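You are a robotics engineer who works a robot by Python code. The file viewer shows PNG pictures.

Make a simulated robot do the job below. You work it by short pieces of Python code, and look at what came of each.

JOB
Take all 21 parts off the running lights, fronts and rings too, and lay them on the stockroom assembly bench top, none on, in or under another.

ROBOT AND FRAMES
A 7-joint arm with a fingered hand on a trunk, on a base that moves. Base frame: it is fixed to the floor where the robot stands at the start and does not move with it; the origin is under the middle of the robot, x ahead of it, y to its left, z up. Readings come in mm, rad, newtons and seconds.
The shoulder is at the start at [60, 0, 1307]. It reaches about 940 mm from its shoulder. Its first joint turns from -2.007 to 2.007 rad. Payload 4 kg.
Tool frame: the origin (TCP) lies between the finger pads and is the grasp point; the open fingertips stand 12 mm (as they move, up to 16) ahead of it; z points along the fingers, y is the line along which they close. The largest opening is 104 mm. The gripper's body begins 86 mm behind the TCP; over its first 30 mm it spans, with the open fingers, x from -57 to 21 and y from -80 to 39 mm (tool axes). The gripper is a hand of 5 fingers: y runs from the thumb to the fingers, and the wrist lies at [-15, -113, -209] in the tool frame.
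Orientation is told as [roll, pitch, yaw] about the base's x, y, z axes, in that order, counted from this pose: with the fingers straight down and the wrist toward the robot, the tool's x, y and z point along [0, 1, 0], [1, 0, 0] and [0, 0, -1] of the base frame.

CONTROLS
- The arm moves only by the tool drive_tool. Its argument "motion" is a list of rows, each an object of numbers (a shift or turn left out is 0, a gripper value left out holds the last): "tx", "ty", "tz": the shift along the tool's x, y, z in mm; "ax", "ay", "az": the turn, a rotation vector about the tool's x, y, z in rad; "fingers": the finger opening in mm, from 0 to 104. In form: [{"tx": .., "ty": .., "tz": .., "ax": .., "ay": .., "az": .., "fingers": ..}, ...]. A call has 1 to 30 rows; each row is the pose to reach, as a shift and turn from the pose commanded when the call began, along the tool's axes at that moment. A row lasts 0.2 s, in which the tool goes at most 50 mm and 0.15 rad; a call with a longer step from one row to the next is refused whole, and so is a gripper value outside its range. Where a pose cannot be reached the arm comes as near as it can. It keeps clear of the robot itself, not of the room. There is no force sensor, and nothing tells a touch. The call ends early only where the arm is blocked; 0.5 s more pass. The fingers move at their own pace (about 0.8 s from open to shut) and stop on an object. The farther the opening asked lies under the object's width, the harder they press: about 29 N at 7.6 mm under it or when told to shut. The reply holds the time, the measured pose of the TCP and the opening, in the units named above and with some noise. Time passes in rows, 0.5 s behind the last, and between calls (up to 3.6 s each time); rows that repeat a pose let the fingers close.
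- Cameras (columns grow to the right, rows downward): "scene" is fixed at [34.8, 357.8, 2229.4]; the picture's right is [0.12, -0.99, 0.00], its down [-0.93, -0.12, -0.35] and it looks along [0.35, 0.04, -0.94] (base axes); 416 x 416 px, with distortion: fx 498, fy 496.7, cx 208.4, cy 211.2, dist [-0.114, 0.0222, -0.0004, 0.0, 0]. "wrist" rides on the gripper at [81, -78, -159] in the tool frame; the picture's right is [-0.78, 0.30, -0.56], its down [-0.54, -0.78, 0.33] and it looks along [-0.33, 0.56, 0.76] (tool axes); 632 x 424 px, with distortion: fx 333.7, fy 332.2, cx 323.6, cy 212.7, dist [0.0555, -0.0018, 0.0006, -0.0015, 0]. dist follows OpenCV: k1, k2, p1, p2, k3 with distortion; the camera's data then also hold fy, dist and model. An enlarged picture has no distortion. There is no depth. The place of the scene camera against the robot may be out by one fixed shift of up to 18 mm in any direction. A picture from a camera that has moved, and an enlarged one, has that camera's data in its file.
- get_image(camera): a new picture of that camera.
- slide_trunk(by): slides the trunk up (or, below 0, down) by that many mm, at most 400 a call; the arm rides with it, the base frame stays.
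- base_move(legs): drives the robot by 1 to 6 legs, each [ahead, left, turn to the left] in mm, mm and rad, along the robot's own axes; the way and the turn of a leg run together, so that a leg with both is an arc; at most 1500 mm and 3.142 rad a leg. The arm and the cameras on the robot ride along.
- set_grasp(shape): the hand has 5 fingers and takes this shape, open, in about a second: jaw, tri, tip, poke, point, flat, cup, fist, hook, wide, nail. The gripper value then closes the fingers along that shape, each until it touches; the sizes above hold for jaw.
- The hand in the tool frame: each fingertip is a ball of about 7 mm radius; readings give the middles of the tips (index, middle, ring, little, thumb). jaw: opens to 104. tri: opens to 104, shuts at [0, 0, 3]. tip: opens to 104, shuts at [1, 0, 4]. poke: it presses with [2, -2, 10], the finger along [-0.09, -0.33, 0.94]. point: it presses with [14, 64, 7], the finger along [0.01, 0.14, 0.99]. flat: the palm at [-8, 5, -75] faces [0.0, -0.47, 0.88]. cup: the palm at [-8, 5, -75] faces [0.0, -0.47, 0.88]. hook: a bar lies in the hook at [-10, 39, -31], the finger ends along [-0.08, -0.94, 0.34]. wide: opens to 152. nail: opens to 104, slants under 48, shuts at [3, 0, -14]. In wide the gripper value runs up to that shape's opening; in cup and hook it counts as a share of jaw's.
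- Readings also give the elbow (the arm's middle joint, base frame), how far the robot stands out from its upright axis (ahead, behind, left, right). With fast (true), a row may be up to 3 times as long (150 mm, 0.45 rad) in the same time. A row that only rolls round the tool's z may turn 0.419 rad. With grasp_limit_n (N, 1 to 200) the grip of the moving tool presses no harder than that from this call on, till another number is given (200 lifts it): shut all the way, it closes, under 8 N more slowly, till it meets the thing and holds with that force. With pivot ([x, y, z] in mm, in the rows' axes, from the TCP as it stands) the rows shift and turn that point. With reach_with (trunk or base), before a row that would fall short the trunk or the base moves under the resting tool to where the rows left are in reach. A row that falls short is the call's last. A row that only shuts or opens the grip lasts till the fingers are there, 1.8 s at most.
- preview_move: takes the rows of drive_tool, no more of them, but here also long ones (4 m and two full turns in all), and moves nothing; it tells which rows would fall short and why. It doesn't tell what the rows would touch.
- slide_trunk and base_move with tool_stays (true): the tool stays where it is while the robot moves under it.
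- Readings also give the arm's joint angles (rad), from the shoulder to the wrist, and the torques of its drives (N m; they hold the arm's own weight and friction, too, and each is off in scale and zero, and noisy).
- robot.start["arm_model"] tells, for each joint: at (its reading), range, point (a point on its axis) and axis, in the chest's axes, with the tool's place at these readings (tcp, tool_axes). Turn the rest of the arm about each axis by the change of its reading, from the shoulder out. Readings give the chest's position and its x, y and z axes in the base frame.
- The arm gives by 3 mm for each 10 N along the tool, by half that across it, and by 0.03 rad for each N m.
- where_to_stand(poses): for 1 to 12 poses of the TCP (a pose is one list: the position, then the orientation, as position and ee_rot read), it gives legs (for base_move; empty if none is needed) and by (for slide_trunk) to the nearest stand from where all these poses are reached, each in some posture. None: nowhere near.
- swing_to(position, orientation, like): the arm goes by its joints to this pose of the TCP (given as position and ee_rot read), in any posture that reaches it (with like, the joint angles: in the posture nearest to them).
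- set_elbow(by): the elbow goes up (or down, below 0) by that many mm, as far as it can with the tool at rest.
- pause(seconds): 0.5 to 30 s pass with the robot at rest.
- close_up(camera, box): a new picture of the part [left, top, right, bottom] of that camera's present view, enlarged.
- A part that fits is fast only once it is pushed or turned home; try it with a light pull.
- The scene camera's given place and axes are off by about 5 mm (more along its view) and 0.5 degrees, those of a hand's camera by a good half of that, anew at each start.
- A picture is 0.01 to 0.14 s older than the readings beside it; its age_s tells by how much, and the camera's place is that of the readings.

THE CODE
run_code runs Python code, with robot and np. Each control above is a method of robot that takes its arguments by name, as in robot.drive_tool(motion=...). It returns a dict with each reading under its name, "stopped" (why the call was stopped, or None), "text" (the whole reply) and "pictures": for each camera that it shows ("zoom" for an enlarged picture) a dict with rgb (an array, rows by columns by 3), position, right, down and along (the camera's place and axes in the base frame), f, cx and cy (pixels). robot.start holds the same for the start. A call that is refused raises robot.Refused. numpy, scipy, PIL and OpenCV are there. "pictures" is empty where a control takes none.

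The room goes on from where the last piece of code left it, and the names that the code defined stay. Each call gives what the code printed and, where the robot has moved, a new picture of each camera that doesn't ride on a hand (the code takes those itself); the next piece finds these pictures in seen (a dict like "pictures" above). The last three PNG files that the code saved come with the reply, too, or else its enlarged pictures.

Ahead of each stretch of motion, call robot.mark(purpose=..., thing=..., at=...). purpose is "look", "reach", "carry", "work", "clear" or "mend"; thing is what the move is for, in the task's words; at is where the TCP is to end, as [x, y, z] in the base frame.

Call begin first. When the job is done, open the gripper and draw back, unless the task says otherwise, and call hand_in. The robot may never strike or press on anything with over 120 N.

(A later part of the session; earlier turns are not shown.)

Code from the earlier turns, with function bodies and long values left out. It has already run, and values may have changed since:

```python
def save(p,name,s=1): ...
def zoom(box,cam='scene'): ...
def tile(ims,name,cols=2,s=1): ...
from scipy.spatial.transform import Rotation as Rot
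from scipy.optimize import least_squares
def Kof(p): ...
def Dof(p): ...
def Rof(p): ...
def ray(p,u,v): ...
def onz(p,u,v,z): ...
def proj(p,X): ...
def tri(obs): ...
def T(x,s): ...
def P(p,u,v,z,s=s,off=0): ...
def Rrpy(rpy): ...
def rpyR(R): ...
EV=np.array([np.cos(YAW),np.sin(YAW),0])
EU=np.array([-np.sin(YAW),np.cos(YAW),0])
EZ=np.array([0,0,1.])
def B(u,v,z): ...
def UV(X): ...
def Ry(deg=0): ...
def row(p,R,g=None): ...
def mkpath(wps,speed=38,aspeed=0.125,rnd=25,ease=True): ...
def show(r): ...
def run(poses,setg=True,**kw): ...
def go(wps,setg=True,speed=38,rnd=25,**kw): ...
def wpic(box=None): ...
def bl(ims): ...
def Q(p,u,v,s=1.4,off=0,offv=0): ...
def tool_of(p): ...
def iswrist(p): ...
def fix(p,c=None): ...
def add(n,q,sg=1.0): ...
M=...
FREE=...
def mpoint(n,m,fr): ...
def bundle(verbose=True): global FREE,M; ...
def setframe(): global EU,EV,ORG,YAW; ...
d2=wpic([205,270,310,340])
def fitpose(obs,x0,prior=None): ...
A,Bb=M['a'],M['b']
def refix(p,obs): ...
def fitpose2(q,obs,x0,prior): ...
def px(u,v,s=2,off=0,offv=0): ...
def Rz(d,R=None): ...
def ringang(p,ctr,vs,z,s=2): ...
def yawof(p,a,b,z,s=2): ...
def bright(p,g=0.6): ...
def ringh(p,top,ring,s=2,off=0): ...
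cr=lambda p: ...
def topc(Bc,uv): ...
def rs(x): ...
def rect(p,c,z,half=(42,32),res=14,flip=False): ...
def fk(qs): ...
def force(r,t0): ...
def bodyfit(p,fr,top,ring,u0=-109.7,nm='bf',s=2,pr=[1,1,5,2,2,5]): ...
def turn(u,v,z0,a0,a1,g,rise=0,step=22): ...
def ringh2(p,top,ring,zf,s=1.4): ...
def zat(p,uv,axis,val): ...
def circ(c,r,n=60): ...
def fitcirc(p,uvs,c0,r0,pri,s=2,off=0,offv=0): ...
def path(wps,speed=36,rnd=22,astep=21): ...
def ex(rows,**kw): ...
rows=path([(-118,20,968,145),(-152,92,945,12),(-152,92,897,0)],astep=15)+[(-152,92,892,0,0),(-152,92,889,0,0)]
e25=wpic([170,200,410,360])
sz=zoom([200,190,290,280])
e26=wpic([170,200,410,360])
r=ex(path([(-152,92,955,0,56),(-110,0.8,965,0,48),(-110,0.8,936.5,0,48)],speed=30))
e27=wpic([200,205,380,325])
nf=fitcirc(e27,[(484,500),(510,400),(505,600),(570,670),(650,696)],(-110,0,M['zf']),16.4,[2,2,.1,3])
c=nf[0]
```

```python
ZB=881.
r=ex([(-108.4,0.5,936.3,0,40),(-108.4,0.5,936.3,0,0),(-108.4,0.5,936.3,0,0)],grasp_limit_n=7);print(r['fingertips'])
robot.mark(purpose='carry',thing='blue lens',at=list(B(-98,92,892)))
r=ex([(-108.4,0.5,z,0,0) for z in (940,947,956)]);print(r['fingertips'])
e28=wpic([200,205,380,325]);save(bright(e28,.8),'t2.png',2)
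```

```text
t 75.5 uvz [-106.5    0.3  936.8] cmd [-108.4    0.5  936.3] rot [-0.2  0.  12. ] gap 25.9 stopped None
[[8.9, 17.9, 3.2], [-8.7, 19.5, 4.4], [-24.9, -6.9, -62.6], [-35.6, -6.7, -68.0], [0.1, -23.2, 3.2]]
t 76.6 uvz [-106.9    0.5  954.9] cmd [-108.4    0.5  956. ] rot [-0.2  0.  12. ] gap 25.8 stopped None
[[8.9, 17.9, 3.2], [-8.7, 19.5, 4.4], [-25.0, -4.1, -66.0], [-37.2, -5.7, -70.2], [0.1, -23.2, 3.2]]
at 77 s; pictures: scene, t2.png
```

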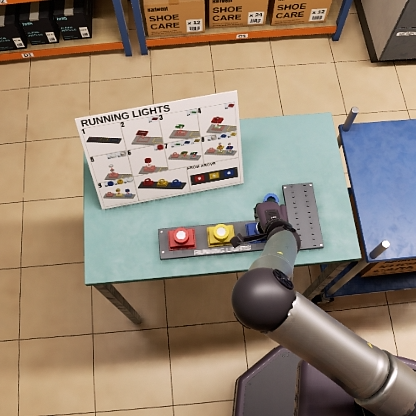

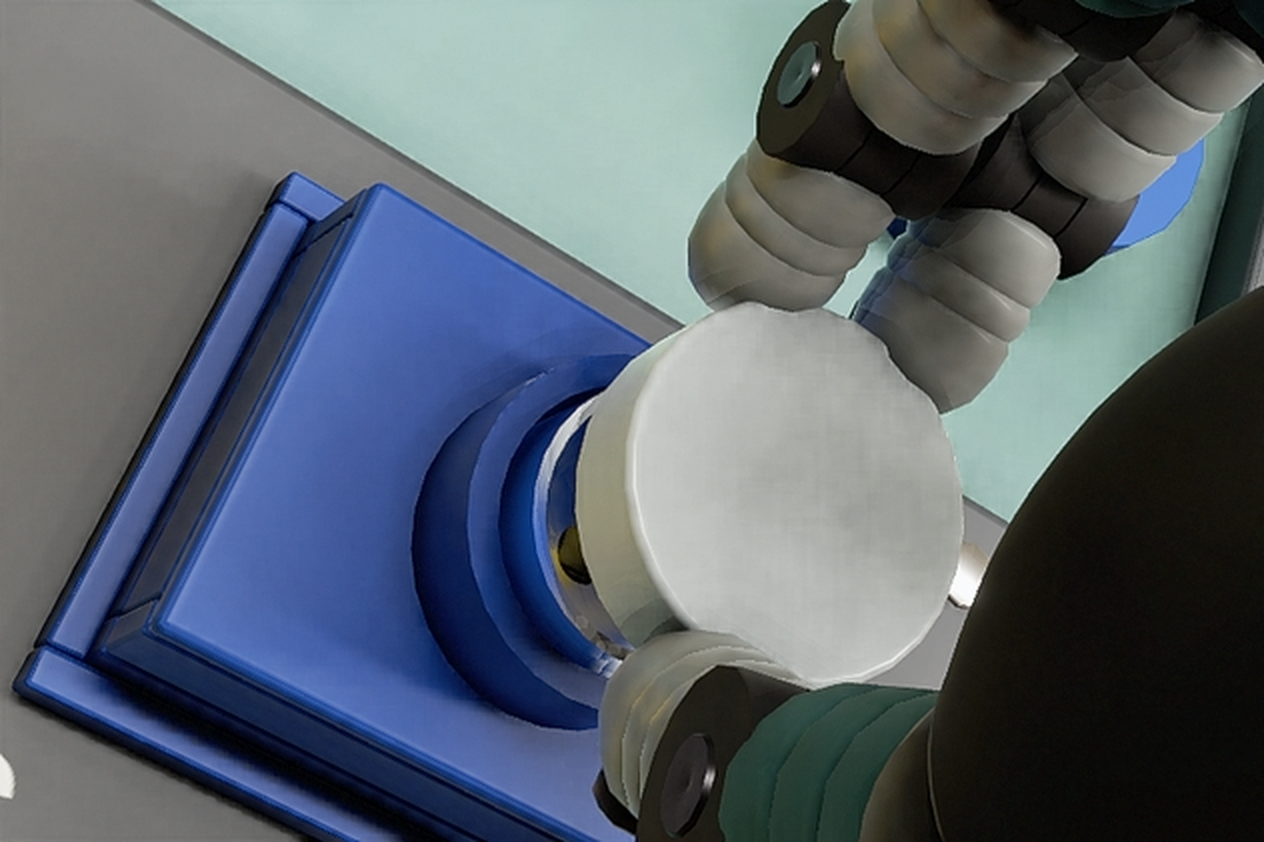

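```python
r=ex(path([(-104,25,960),(-98,92,935),(-98,92,897)],speed=32)+[(-98,92,893.5,0,0),(-98,92,891.7,0,0)])
e29=wpic([200,205,380,325])
robot.mark(purpose='clear',thing='blue lens',at=list(B(-98,92,930)))
r=ex([(-98,92,892,0,42),(-98,92,892.3,0,42)])
e30=wpic([200,205,380,325]);sz=zoom([243,212,278,247])
robot.mark(purpose='reach',thing='blue reflector',at=list(B(-108.4,0.5,952)))
r=ex(path([(-98,92,945,0,42),(-108.4,20,962,0,42),(-108.4,0.5,952,0,42)],speed=30));print(r['fingertips'])
e31=wpic([200,215,380,335]);e32=wpic([262,245,352,315])
tile([bright(e29,.8),bright(e30,.8),bright(sz,.8)],'t1.png',3,1);save(bright(e31,.8),'t2.png',2);save(bright(e32,.8),'t3.png',2)
```

```text
t 78.7 uvz [-97.4  89.9 892. ] cmd [-98.   92.  891.7] rot [-0.2 -0.1 12. ] gap 25.8 stopped None
t 80.5 uvz [-97.7  90.2 892. ] cmd [-98.   92.  892.3] rot [-0.2  0.  12. ] gap 38.2 stopped None
t 82.4 uvz [-107.1   -0.1  954. ] cmd [-108.4    0.5  952. ] rot [-0.3 -0.1 11.9] gap 42.1 stopped None
[[9.8, 27.8, 4.2], [-7.8, 28.2, 4.2], [-24.4, -6.7, -55.0], [-35.9, -7.9, -62.6], [0.2, -29.1, 3.9]]
at 82 s; pictures: scene, t1.png, t2.png, t3.png
```

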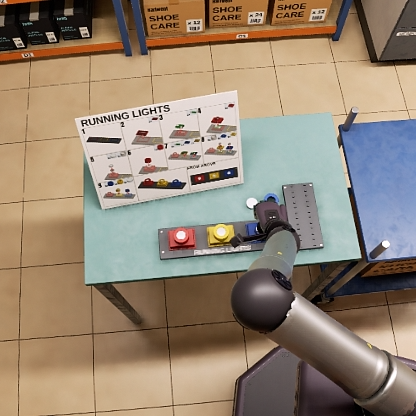

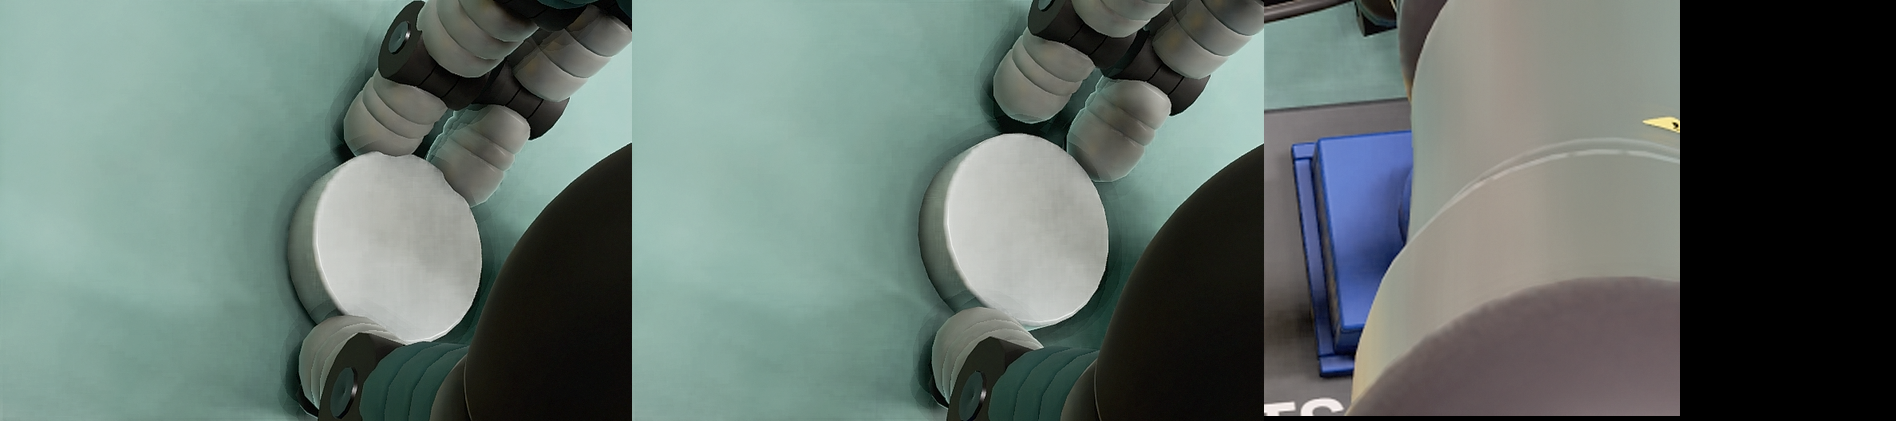

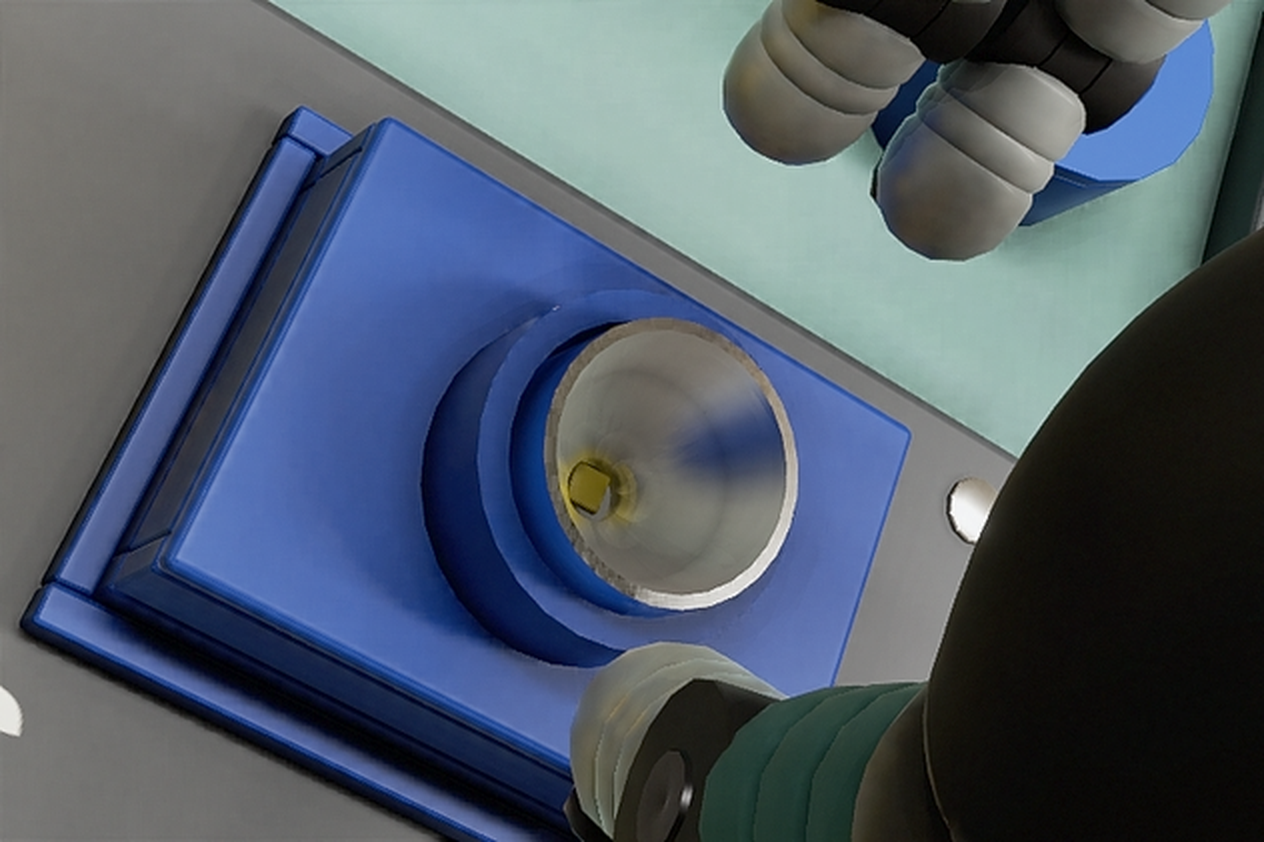

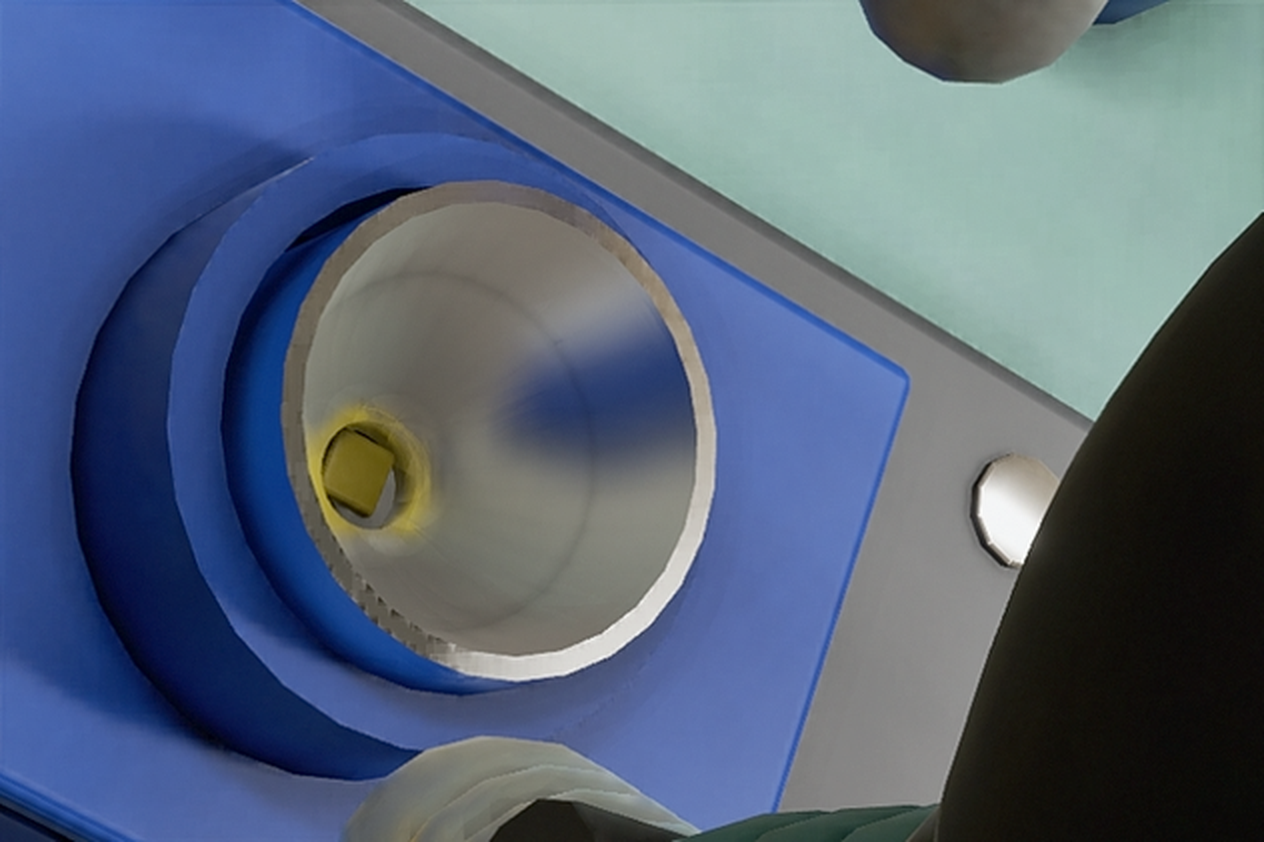

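```python
nf=fitcirc(e32,[(71,470),(95,340),(165,240),(90,600),(170,710),(260,765),(340,779)],(-109,0,M['zf']),16.1,[2,2,.1,.1]);print('neck foot',nf)
c=nf[0]
print('neck top',fitcirc(e32,[(167,400),(190,290),(250,205),(370,134),(460,137),(185,550),(250,660),(340,725),(410,750)],(c[0],c[1],922),16.1,[.1,.1,9,.3]))
print('refl top',fitcirc(e32,[(281,400),(300,305),(350,230),(420,187),(500,181),(590,212),(665,290),(715,410),(700,545),(640,635),(520,682),(400,640),(310,530)],(c[0],c[1],927),12.5,[.2,.2,9,3]))
print(UV(tool_of(e32)[0]))
```

```text
neck foot (array([-109.2,   -1.7,  912.7,   16.2]), array([-0.2, -0.1,  0.2,  0.2,  0. ,  0. , -0. ]))
neck top (array([-109.1,   -1.7,  925.3,   16.4]), array([-0.1,  0. , -0.1,  0.2, -0. ,  0.1,  0.2, -0.1, -0.1]))
refl top (array([-109.4,   -2. ,  931.2,   12.9]), array([-0. ,  0.1,  0.1,  0.1, -0.1, -0. , -0.2,  0.1,  0. ,  0.1,  0.1, -0.1, -0.2]))
[-108.7   -1.3  953.1]
at 82 s; pictures: none, as the robot has not moved
```

```python
robot.mark(purpose='reach',thing='blue reflector',at=list(B(-109.1,1.2,933.5)))
r=ex([(-109,1.1,943,0,41),(-109.1,1.2,936,0,39),(-109.1,1.2,933.3,0,38),(-109.1,1.2,933.3,0,0),(-109.1,1.2,933.3,0,0)],grasp_limit_n=9);print(r['fingertips'])
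e33=wpic([220,215,380,325])
robot.mark(purpose='carry',thing='blue reflector',at=list(B(-52,92,900)))
r=ex([(-109.1,1.2,z,0,0) for z in (936.5,941,947,954)]);print(r['fingertips'])
e34=wpic([220,215,380,325]);tile([bright(e33,.8),bright(e34,.8)],'t1.png',2,1.4)
```

```text
t 84.8 uvz [-107.9   -0.6  935.4] cmd [-109.1    1.2  933.3] rot [-0.2 -0.1 11.9] gap 21.3 stopped None
[[9.2, 16.6, 3.2], [-9.0, 17.6, 4.5], [-25.0, -7.3, -60.4], [-36.0, -7.2, -65.7], [0.1, -18.3, 2.2]]
t 86.1 uvz [-109.4    0.   954.8] cmd [-109.1    1.2  954. ] rot [-0.2  0.1 11.9] gap 20.1 stopped None
[[8.7, 16.3, 3.5], [-8.3, 14.8, 3.1], [-24.7, -4.2, -65.4], [-36.6, -5.0, -70.4], [-0.2, -17.3, 1.7]]
at 86 s; pictures: scene, t1.png
```

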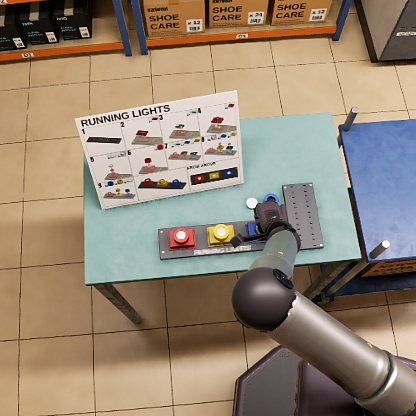

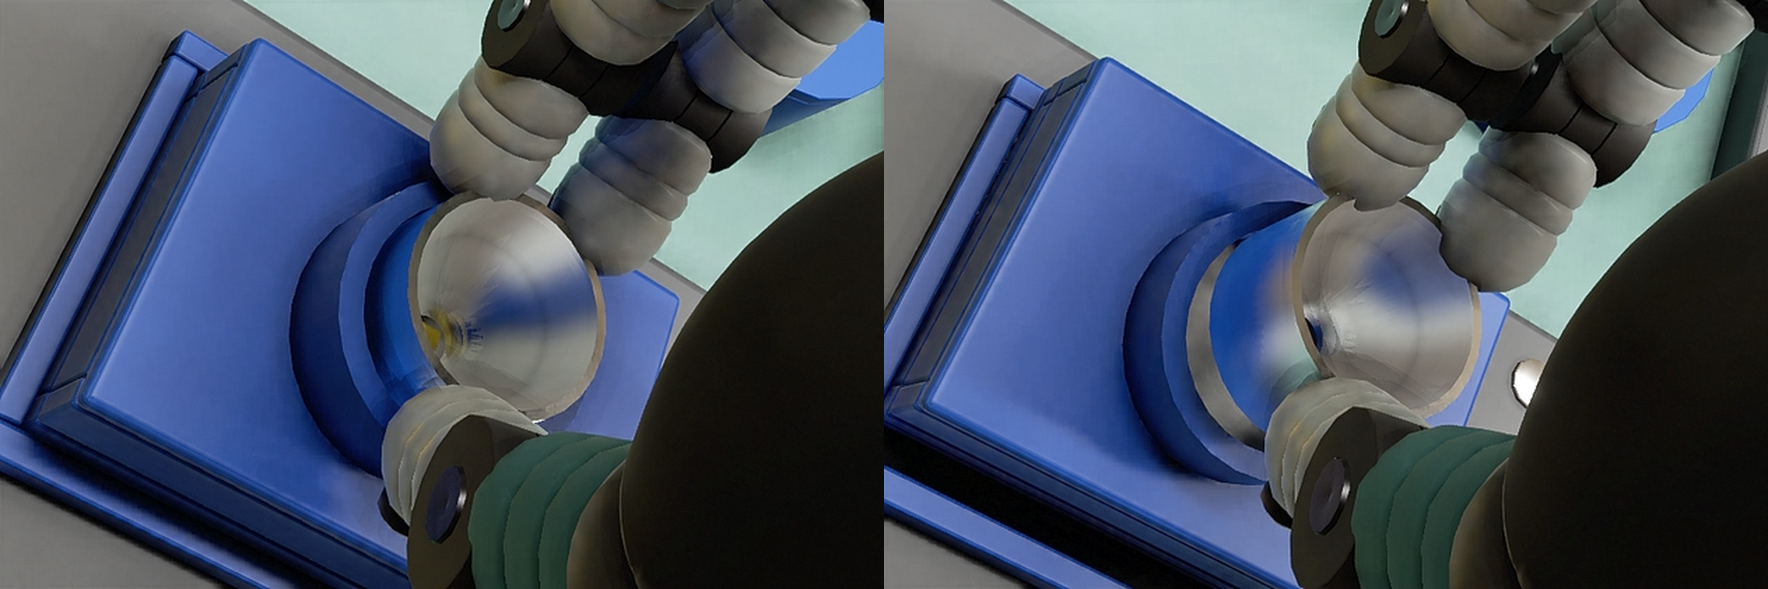

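```python
e35=wpic([170,200,410,360]);save(bright(e35,.7),'t1.png',2)
e36=wpic([262,245,352,315]);save(bright(e36,.7),'t2.png',2)
```

```text
at 86 s; pictures: t1.png, t2.png
```

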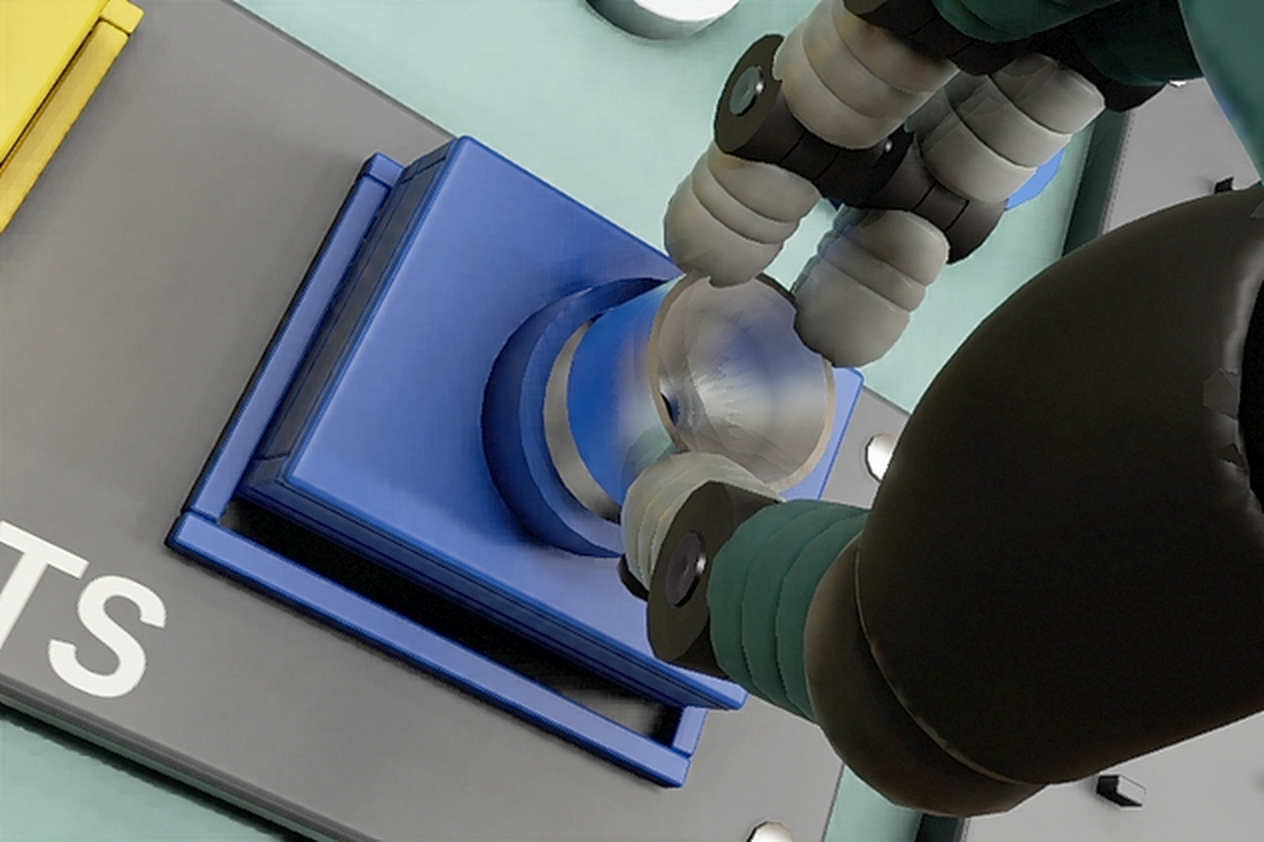

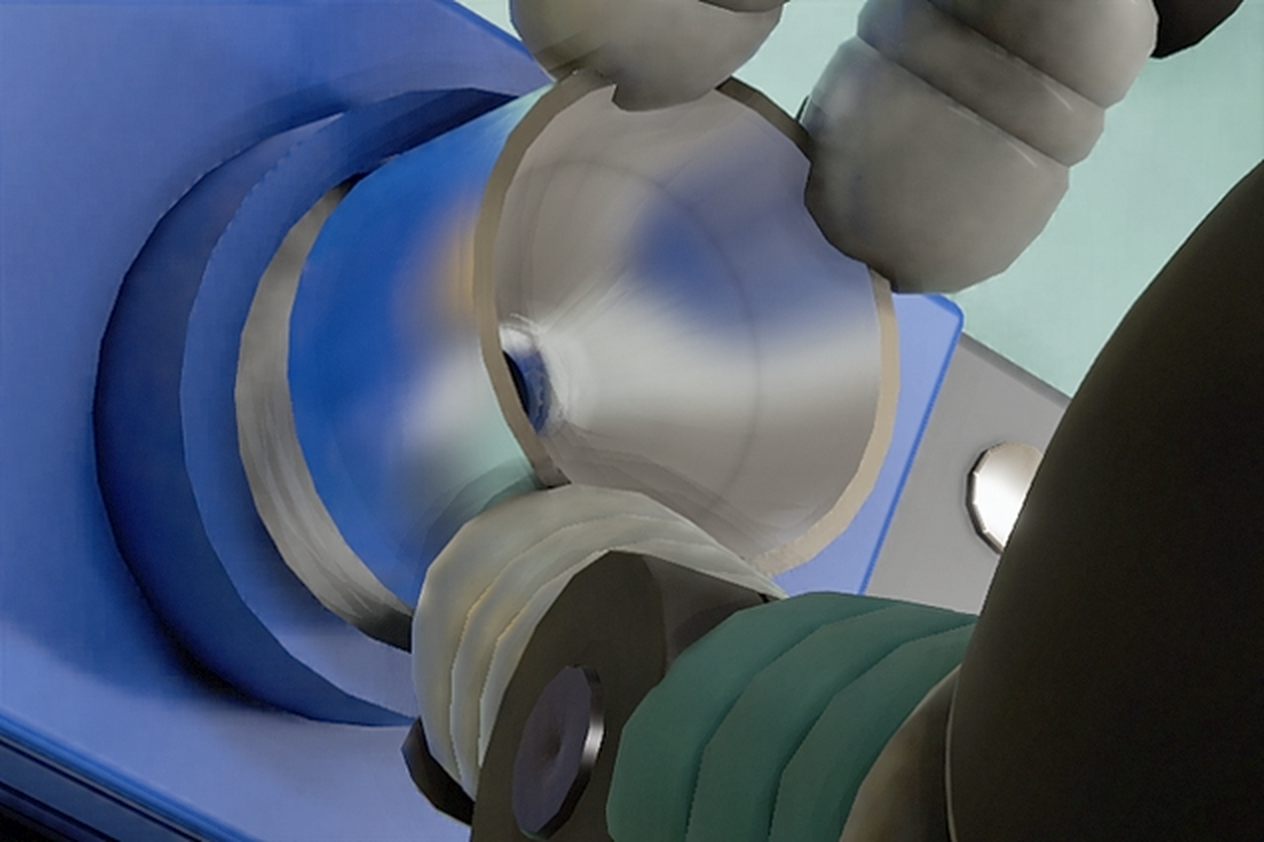

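```python
q,x=refix(e35,[(mpoint('bf_bl',M,FREE),px(376,152)),(mpoint('bf_fl',M,FREE),px(172,538)),(mpoint('bf_fr',M,FREE),px(689,783))]);print(x)
xb,f=fitpose2(q,[((Bb,A,0),px(466,136)),((-Bb,A,0),px(285,475)),((Bb,-A,0),px(864,372)),((-Bb,-A,0),px(747,702))],[0,-110,920,0,0,0],[20,20,20,20,20,20]);print('body v,u,z,rot',xb,f)
def fitcirc3(q,uvs,x0,r,s=2):
    def res(x):
        n=Rot.from_rotvec(np.radians([x[3],x[4],0])).apply([0,0,1]);n=n[0]*EV+n[1]*EU+n[2]*EZ;c=B(x[1],x[0],x[2]);out=[]
        for uv in uvs:
            o,d=ray(q,*px(*uv,s));X=o+d*((c-o)@n)/(d@n);out.append(np.linalg.norm(X-c)-r)
        return np.r_[out,(x-x0)*0.005]
    o=least_squares(res,np.array(x0,float));return o.x,np.round(o.fun[:len(uvs)],2)
print('refl top',fitcirc3(fix(e36),[(473,290),(485,190),(520,125),(575,72),(735,77),(800,120),(890,285),(899,380),(880,475),(835,535),(775,572),(535,480),(495,390)],[0,-109,950,0,0],12.8))
print('neck top',fitcirc3(fix(e36),[(180,400),(205,260),(265,170),(345,113),(450,90),(200,520),(250,620),(320,680),(400,712)],[0,-109,935,0,0],16.2))
print(UV(tool_of(e36)[0]))
```

```text
[ 0.1 -0.1 -1.1  0.5  0.4 -1.9]
body v,u,z,rot [   3.  -109.9  913.9   -1.8   -5.5    0.2] [-1.2 -0.2  1.3 -0.2  0.7 -0.2 -0.8  0.6  0.2  0.  -0.3 -0.1 -0.3  0. ]
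refl top (array([  -0.3, -108.4,  953.3,    3.9,    3.8]), array([-0. ,  0. , -0.1,  0.1, -0.1,  0.1, -0.1, -0. ,  0.2, -0.1, -0.1,  0.2, -0.2]))
neck top (array([   0.1, -108.5,  929. ,    6. ,   -5.5]), array([-0.1,  0.1,  0. , -0.1,  0. , -0.1,  0.1, -0. , -0. ]))
[-109.2   -0.7  954.9]
at 86 s; pictures: none, as the robot has not moved
```

```python
xf,f=fitcirc3(fix(e36),[(289,350),(300,260),(355,178),(300,430),(350,530),(410,600)],[-1.4,-107.3,936,3.9,3.8],12.8);print(xf,f)
for zz in (934,936,938,940): print(zz,fitcirc(e36,[(289,350),(300,260),(355,178),(300,430),(350,530),(410,600)],(-108,-1,zz),12.8,[5,5,.001,.01]))
```

```text
[  -6.  -103.6  947.2    3.3   12.2] [-0.1  0.   0.   0.1 -0.1  0. ]
934 (array([-108.8,    0.8,  934. ,   12.8]), array([-0.1,  0.2,  0.2, -0.2, -0.2,  0.4]))
936 (array([-108.1,   -0. ,  936. ,   12.8]), array([-0.1,  0.2,  0.1, -0.2, -0.2,  0.4]))
938 (array([-107.3,   -0.8,  938. ,   12.8]), array([-0.1,  0.2,  0.1, -0.1, -0.2,  0.3]))
940 (array([-106.6,   -1.6,  940. ,   12.8]), array([-0.1,  0.2,  0. , -0.1, -0.2,  0.3]))
at 86 s; pictures: none, as the robot has not moved
```

```python
r=ex(path([(-100,25,958),(-50,92,935),(-50,92,904)],speed=30)+[(-50,92,900,0,0),(-50,92,897.5,0,0)])
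e37=wpic([200,205,380,325])
robot.mark(purpose='clear',thing='blue reflector',at=list(B(-50,92,935)))
r=ex([(-50,92,897.5,0,42)]*2)
e38=wpic([200,205,380,325])
robot.mark(purpose='reach',thing='blue front',at=list(B(-109.7,4,955)))
r=ex(path([(-50,92,945,0,45),(-100,15,965,0,70),(-109.7,4,955,0,72)],speed=30));print(r['fingertips'])
e39=wpic([170,200,410,360])
tile([bright(e37,.8),bright(e38,.8)],'t1.png',2,1.2);save(bright(e39,.7),'t2.png',2)
```

```text
t 88.5 uvz [-49.9  90.2 899.4] cmd [-50.   92.  897.5] rot [-0.2 -0.2 12. ] gap 18.8 stopped None
t 89.9 uvz [-49.6  90.1 897.3] cmd [-50.   92.  897.5] rot [-0.2  0.1 11.9] gap 42.7 stopped None
t 92.0 uvz [-110.2    2.4  954.9] cmd [-109.7    4.   955. ] rot [-0.2 -0.1 11.9] gap 71.1 stopped None
[[8.9, 43.4, 3.7], [-9.1, 42.7, 3.5], [-25.2, -7.3, -55.0], [-36.8, -8.0, -62.2], [-0.2, -43.7, 3.3]]
at 92 s; pictures: scene, t1.png, t2.png
```

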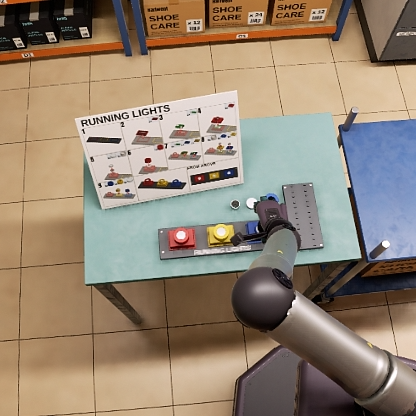

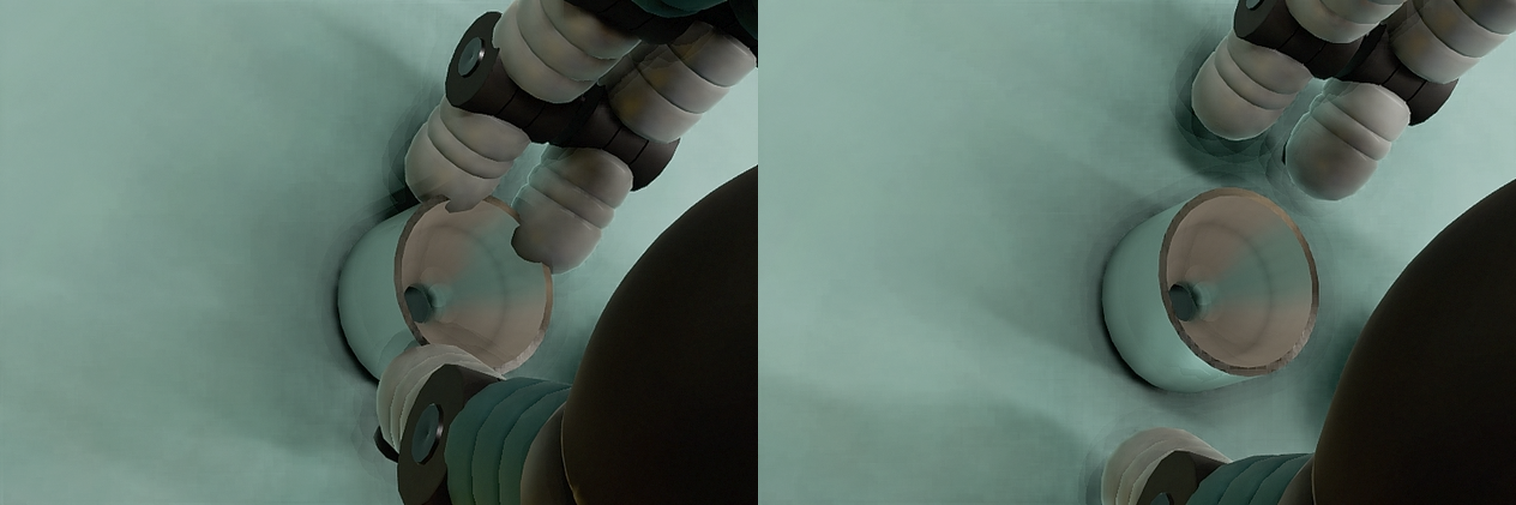

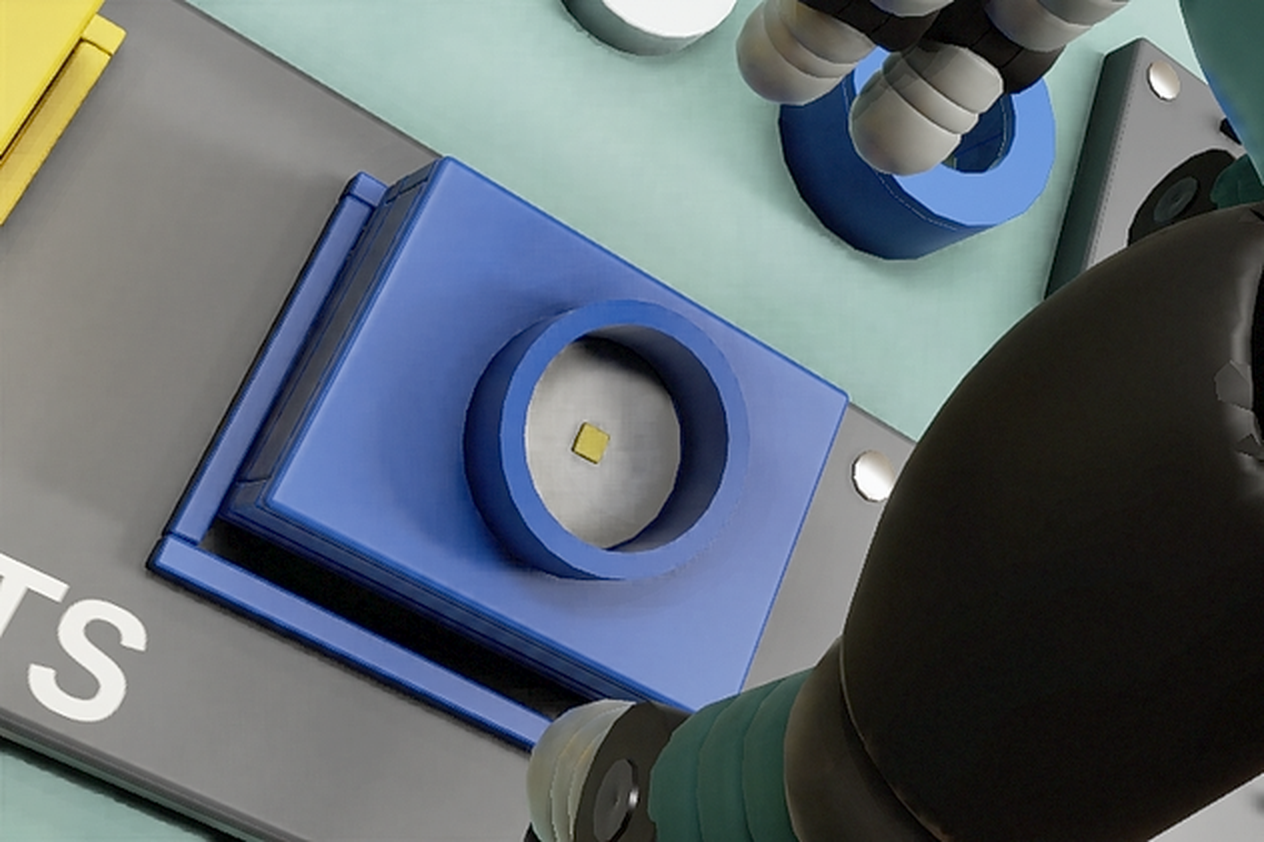

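```python
q,x=refix(d2,[(mpoint('bf_fl',M,FREE),proj(fix(d2),mpoint('bf_fl',M,FREE))[0])])
top=UV(onz(fix(d2),*px(1124,112,1.4,884),938.6));print(top)
for uv in [(1117,122),(1056,147),(1032,158),(1021,160)]: print(zat(d2,px(*uv,1.4,884),1,top[1]-0.3)[2]-938.6)
robot.mark(purpose='reach',thing='blue front',at=list(B(-109.9,1.5,911)))
r=ex([(-109.9,4,940,0,72),(-109.9,4,924,0,70),(-109.9,4,914,0,68),(-109.9,3.5,911.5,0,62),(-109.9,2.2,911.3,0,55),(-109.9,1.6,911,0,49),(-109.9,1.6,911,0,49)],grasp_limit_n=12);print(r['fingertips'])
e40=wpic([170,200,410,360]);save(bright(e40,.7),'t2.png',2)
```

```text
[-76.1 -23.5 938.6]
-1.5594919231892845
-12.729952351452425
-17.662053541132423
-19.325633232283394
t 94.1 uvz [-109.5    1.4  910.5] cmd [-109.9    1.6  911. ] rot [-0.2  0.1 11.9] gap 49.8 stopped None
[[9.2, 32.6, 4.2], [-9.1, 32.1, 3.9], [-25.2, -7.3, -55.0], [-36.2, -7.7, -62.0], [-0.2, -33.0, 2.9]]
at 94 s; pictures: scene, t2.png
```

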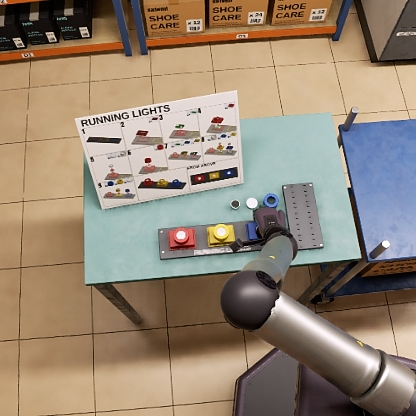

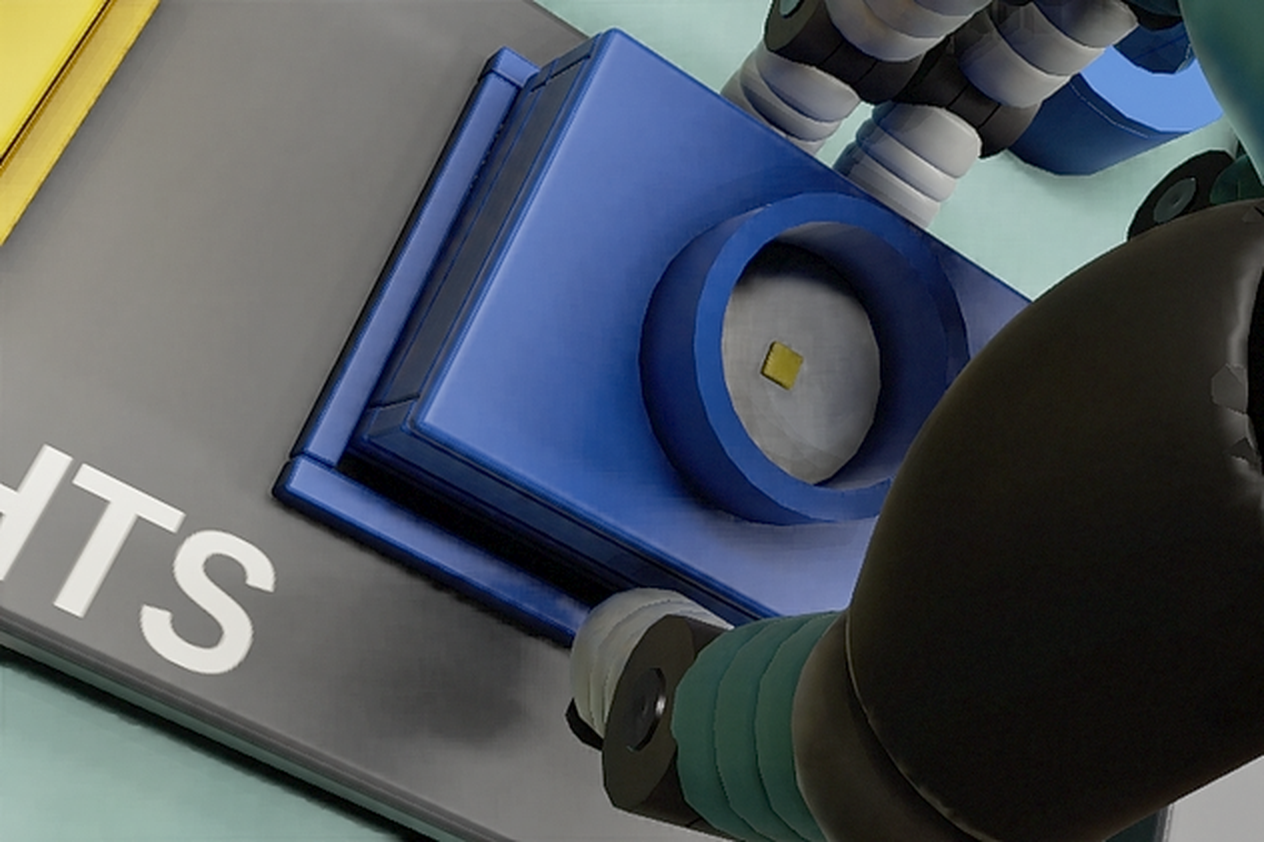

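```python
robot.mark(purpose='mend',thing='blue front',at=list(B(-109.9,1,911)))
r=ex([(-109.9,-0.8,911,0,49),(-109.9,-3,911,0,49),(-109.9,-3.6,911,0,49),(-109.9,-1,911,0,49),(-109.9,1.4,911,0,49)]);print(r['fingertips'])
e41=wpic([170,200,410,360]);save(bright(e41,.7),'t2.png',2)
```

```text
t 95.5 uvz [-109.3   -1.2  910.6] cmd [-109.9    1.4  911. ] rot [-0.2  0.1 12. ] gap 48.9 stopped None
[[9.2, 30.8, 3.7], [-8.5, 31.2, 3.7], [-25.2, -7.3, -55.0], [-36.2, -7.7, -62.0], [0.3, -31.9, 2.5]]
at 96 s; pictures: scene, t2.png
```

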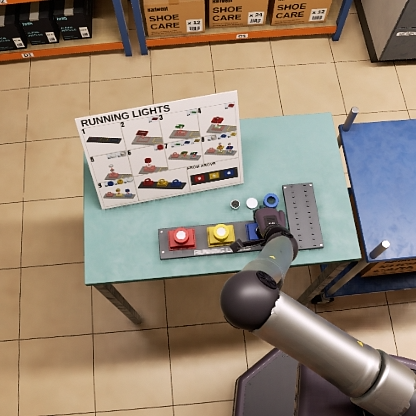

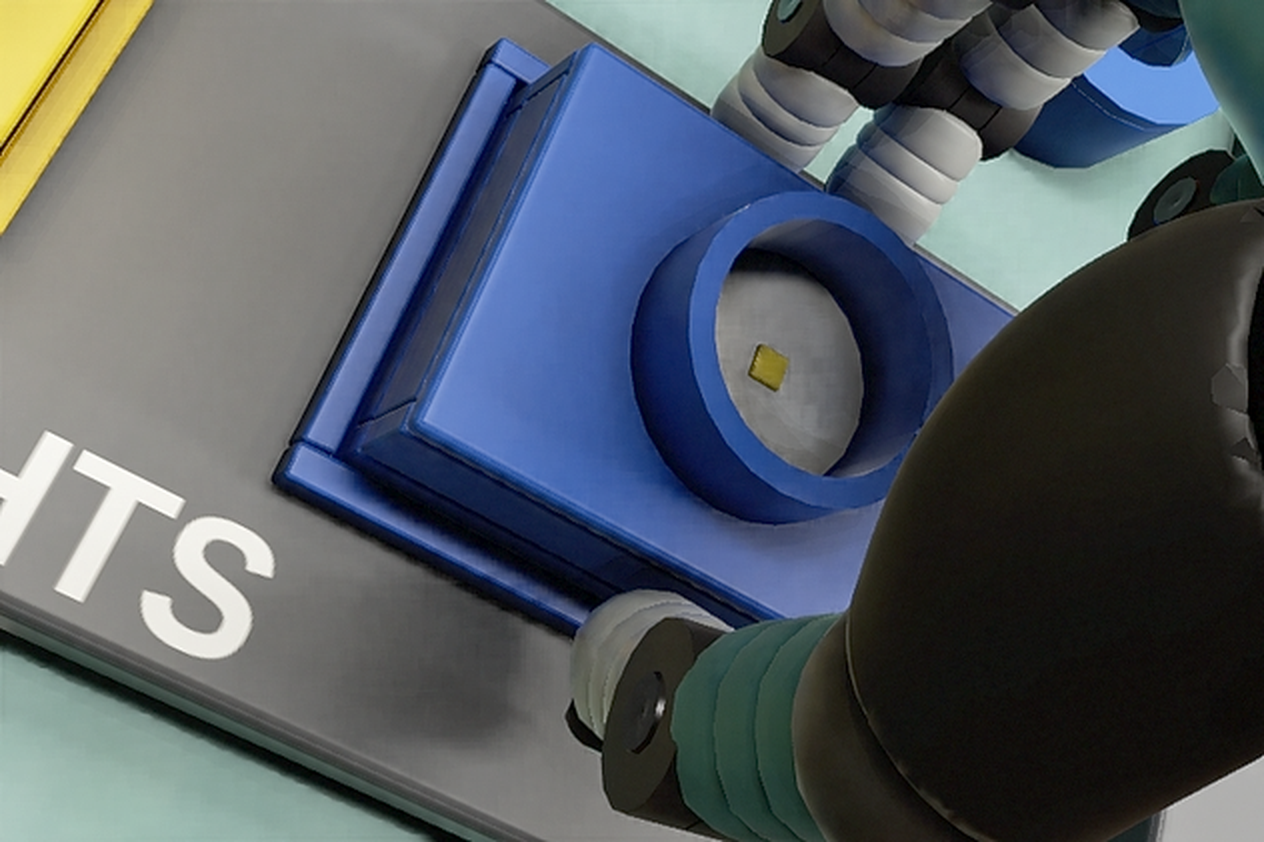

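```python
robot.mark(purpose='work',thing='blue front',at=list(B(-109.9,1.8,914)))
r=ex([(-109.9,1.9,911,0,0)]*2,grasp_limit_n=200);print(r['fingertips'],r['joint torques']);tq0=np.array(r['joint torques'])
e42=wpic([215,200,365,300])
r=ex([(-109.9,1.9,912.7,0,0),(-109.9,1.9,914.2,0,0)]);print(r['fingertips'],r['joint torques'])
e43=wpic([215,200,365,300]);tile([bright(e42,.6),bright(e43,.6)],'t2.png',2,1.4)
```

```text
t 97.0 uvz [-109.4   -0.7  910.3] cmd [-109.9    1.9  911. ] rot [-0.2  0.1 11.9] gap 37.4 stopped None
[[9.4, 27.8, 4.1], [-8.7, 28.0, 3.9], [-23.7, -7.5, -62.4], [-36.3, -7.2, -67.7], [0.6, -29.3, 2.9]] [-1.04, -14.21, -3.42, -2.86, 0.25, -0.2, -0.01]
t 97.9 uvz [-111.     0.2  913.4] cmd [-109.9    1.9  914.2] rot [-0.2  0.1 11.9] gap 37.1 stopped None
[[9.4, 27.8, 4.1], [-8.7, 28.0, 3.9], [-24.8, -4.2, -64.8], [-36.9, -4.1, -70.1], [0.6, -29.3, 2.9]] [-1.25, -15.02, -4.6, -2.58, 0.24, -0.3, -0.1]
at 98 s; pictures: scene, t2.png
```

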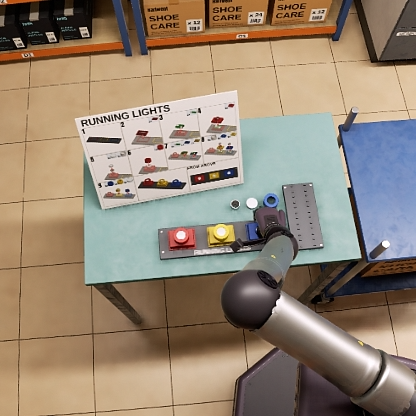

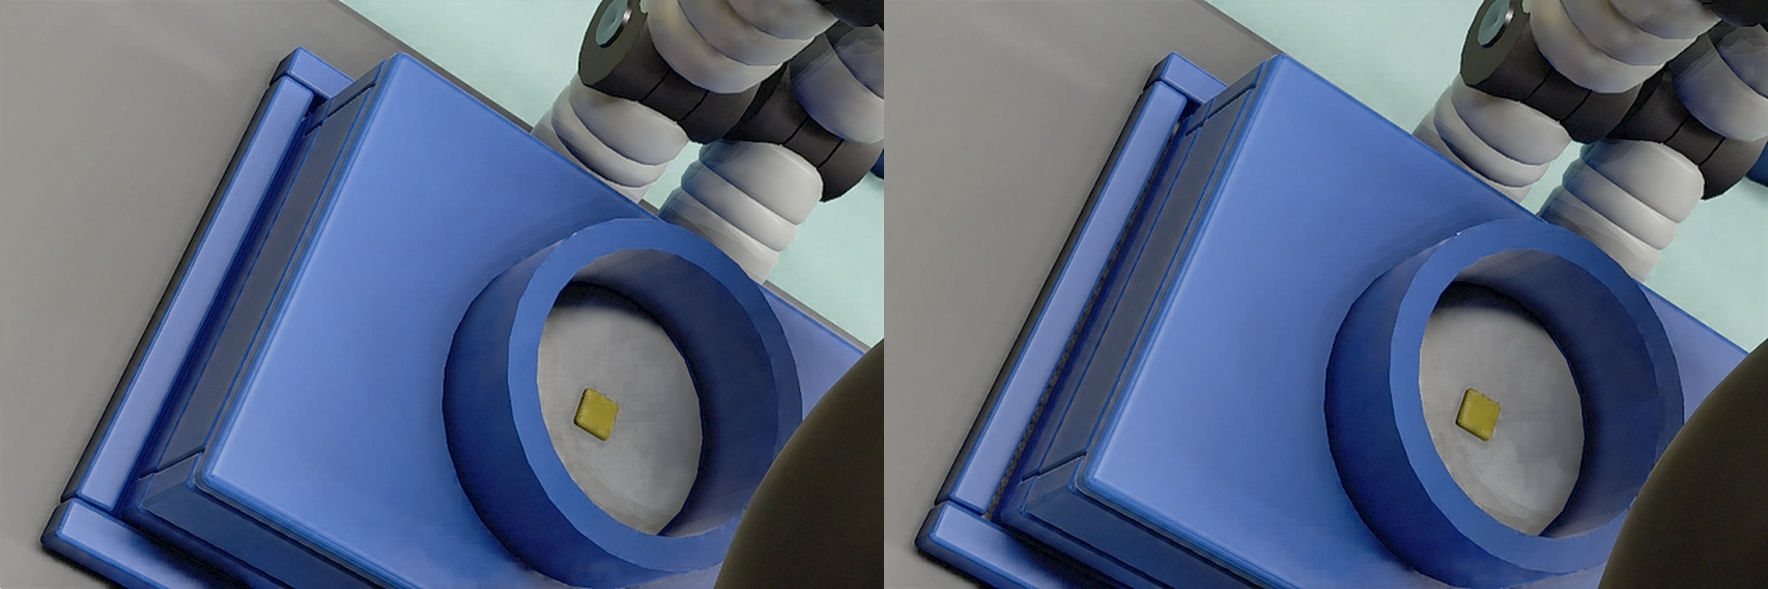

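```python
def wrench(r,t0):
    tcp,J=fk(r['joint angles']);wgt=np.array([1,1,1,1,3,4,4.])
    Jm=J.T*wgt[:,None];pri=np.diag([.05,.05,.05,1,1,1]);F=np.linalg.lstsq(np.vstack([Jm,pri]),np.r_[(np.array(r['joint torques'])-t0)*wgt,np.zeros(6)],rcond=None)[0]
    return np.array([F[:3]@EU,F[:3]@EV,F[2]]),np.round([F[3:]@EU,F[3:]@EV,F[5]],2).tolist()
r=ex([(-109.9,1.9,912,0,0),(-109.9,1.9,910,1.5,0),(-109.9,1.9,910,6,0),(-109.9,1.9,910,10,0),(-109.9,1.9,910.5,12,0)]);print(r['fingertips'],r['joint torques'],wrench(r,tq0))
e44=wpic([215,200,365,320])
r=ex([(-109.9,1.9,912.5,12.5,0),(-109.9,1.9,915,13,0)]);print(r['fingertips'],r['joint torques'],wrench(r,tq0))
e45=wpic([215,200,365,320]);tile([bright(e44,.6),bright(e45,.6)],'t2.png',2,1.4)
```

```text
t 99.4 uvz [-111.9    1.6  911.7] cmd [-109.9    1.9  910.5] rot [-0.1  0.2 23.3] gap 37.3 stopped None
[[8.3, 28.0, 4.8], [-9.9, 25.7, 2.8], [-25.1, -3.5, -65.3], [-37.4, -5.0, -70.8], [6.0, -29.0, 3.4]] [-4.17, -14.13, -1.69, -5.44, -0.11, -1.03, -0.3] (array([ 5.7,  2. , -4. ]), [-0.09, -0.53, 0.21])
t 100.7 uvz [-111.6    1.5  912.1] cmd [-109.9    1.9  915. ] rot [ 0.   0.1 23.8] gap 37.0 stopped None
[[6.2, 28.9, 4.5], [-9.9, 25.7, 2.8], [-25.1, -3.5, -65.3], [-37.4, -5.0, -70.8], [5.0, -28.9, 2.4]] [-3.12, -17.03, -3.94, -6.18, -0.1, -1.21, -0.63] (array([4. , 3.2, 3. ]), [0.12, -0.58, 0.6])
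at 101 s; pictures: scene, t2.png
```

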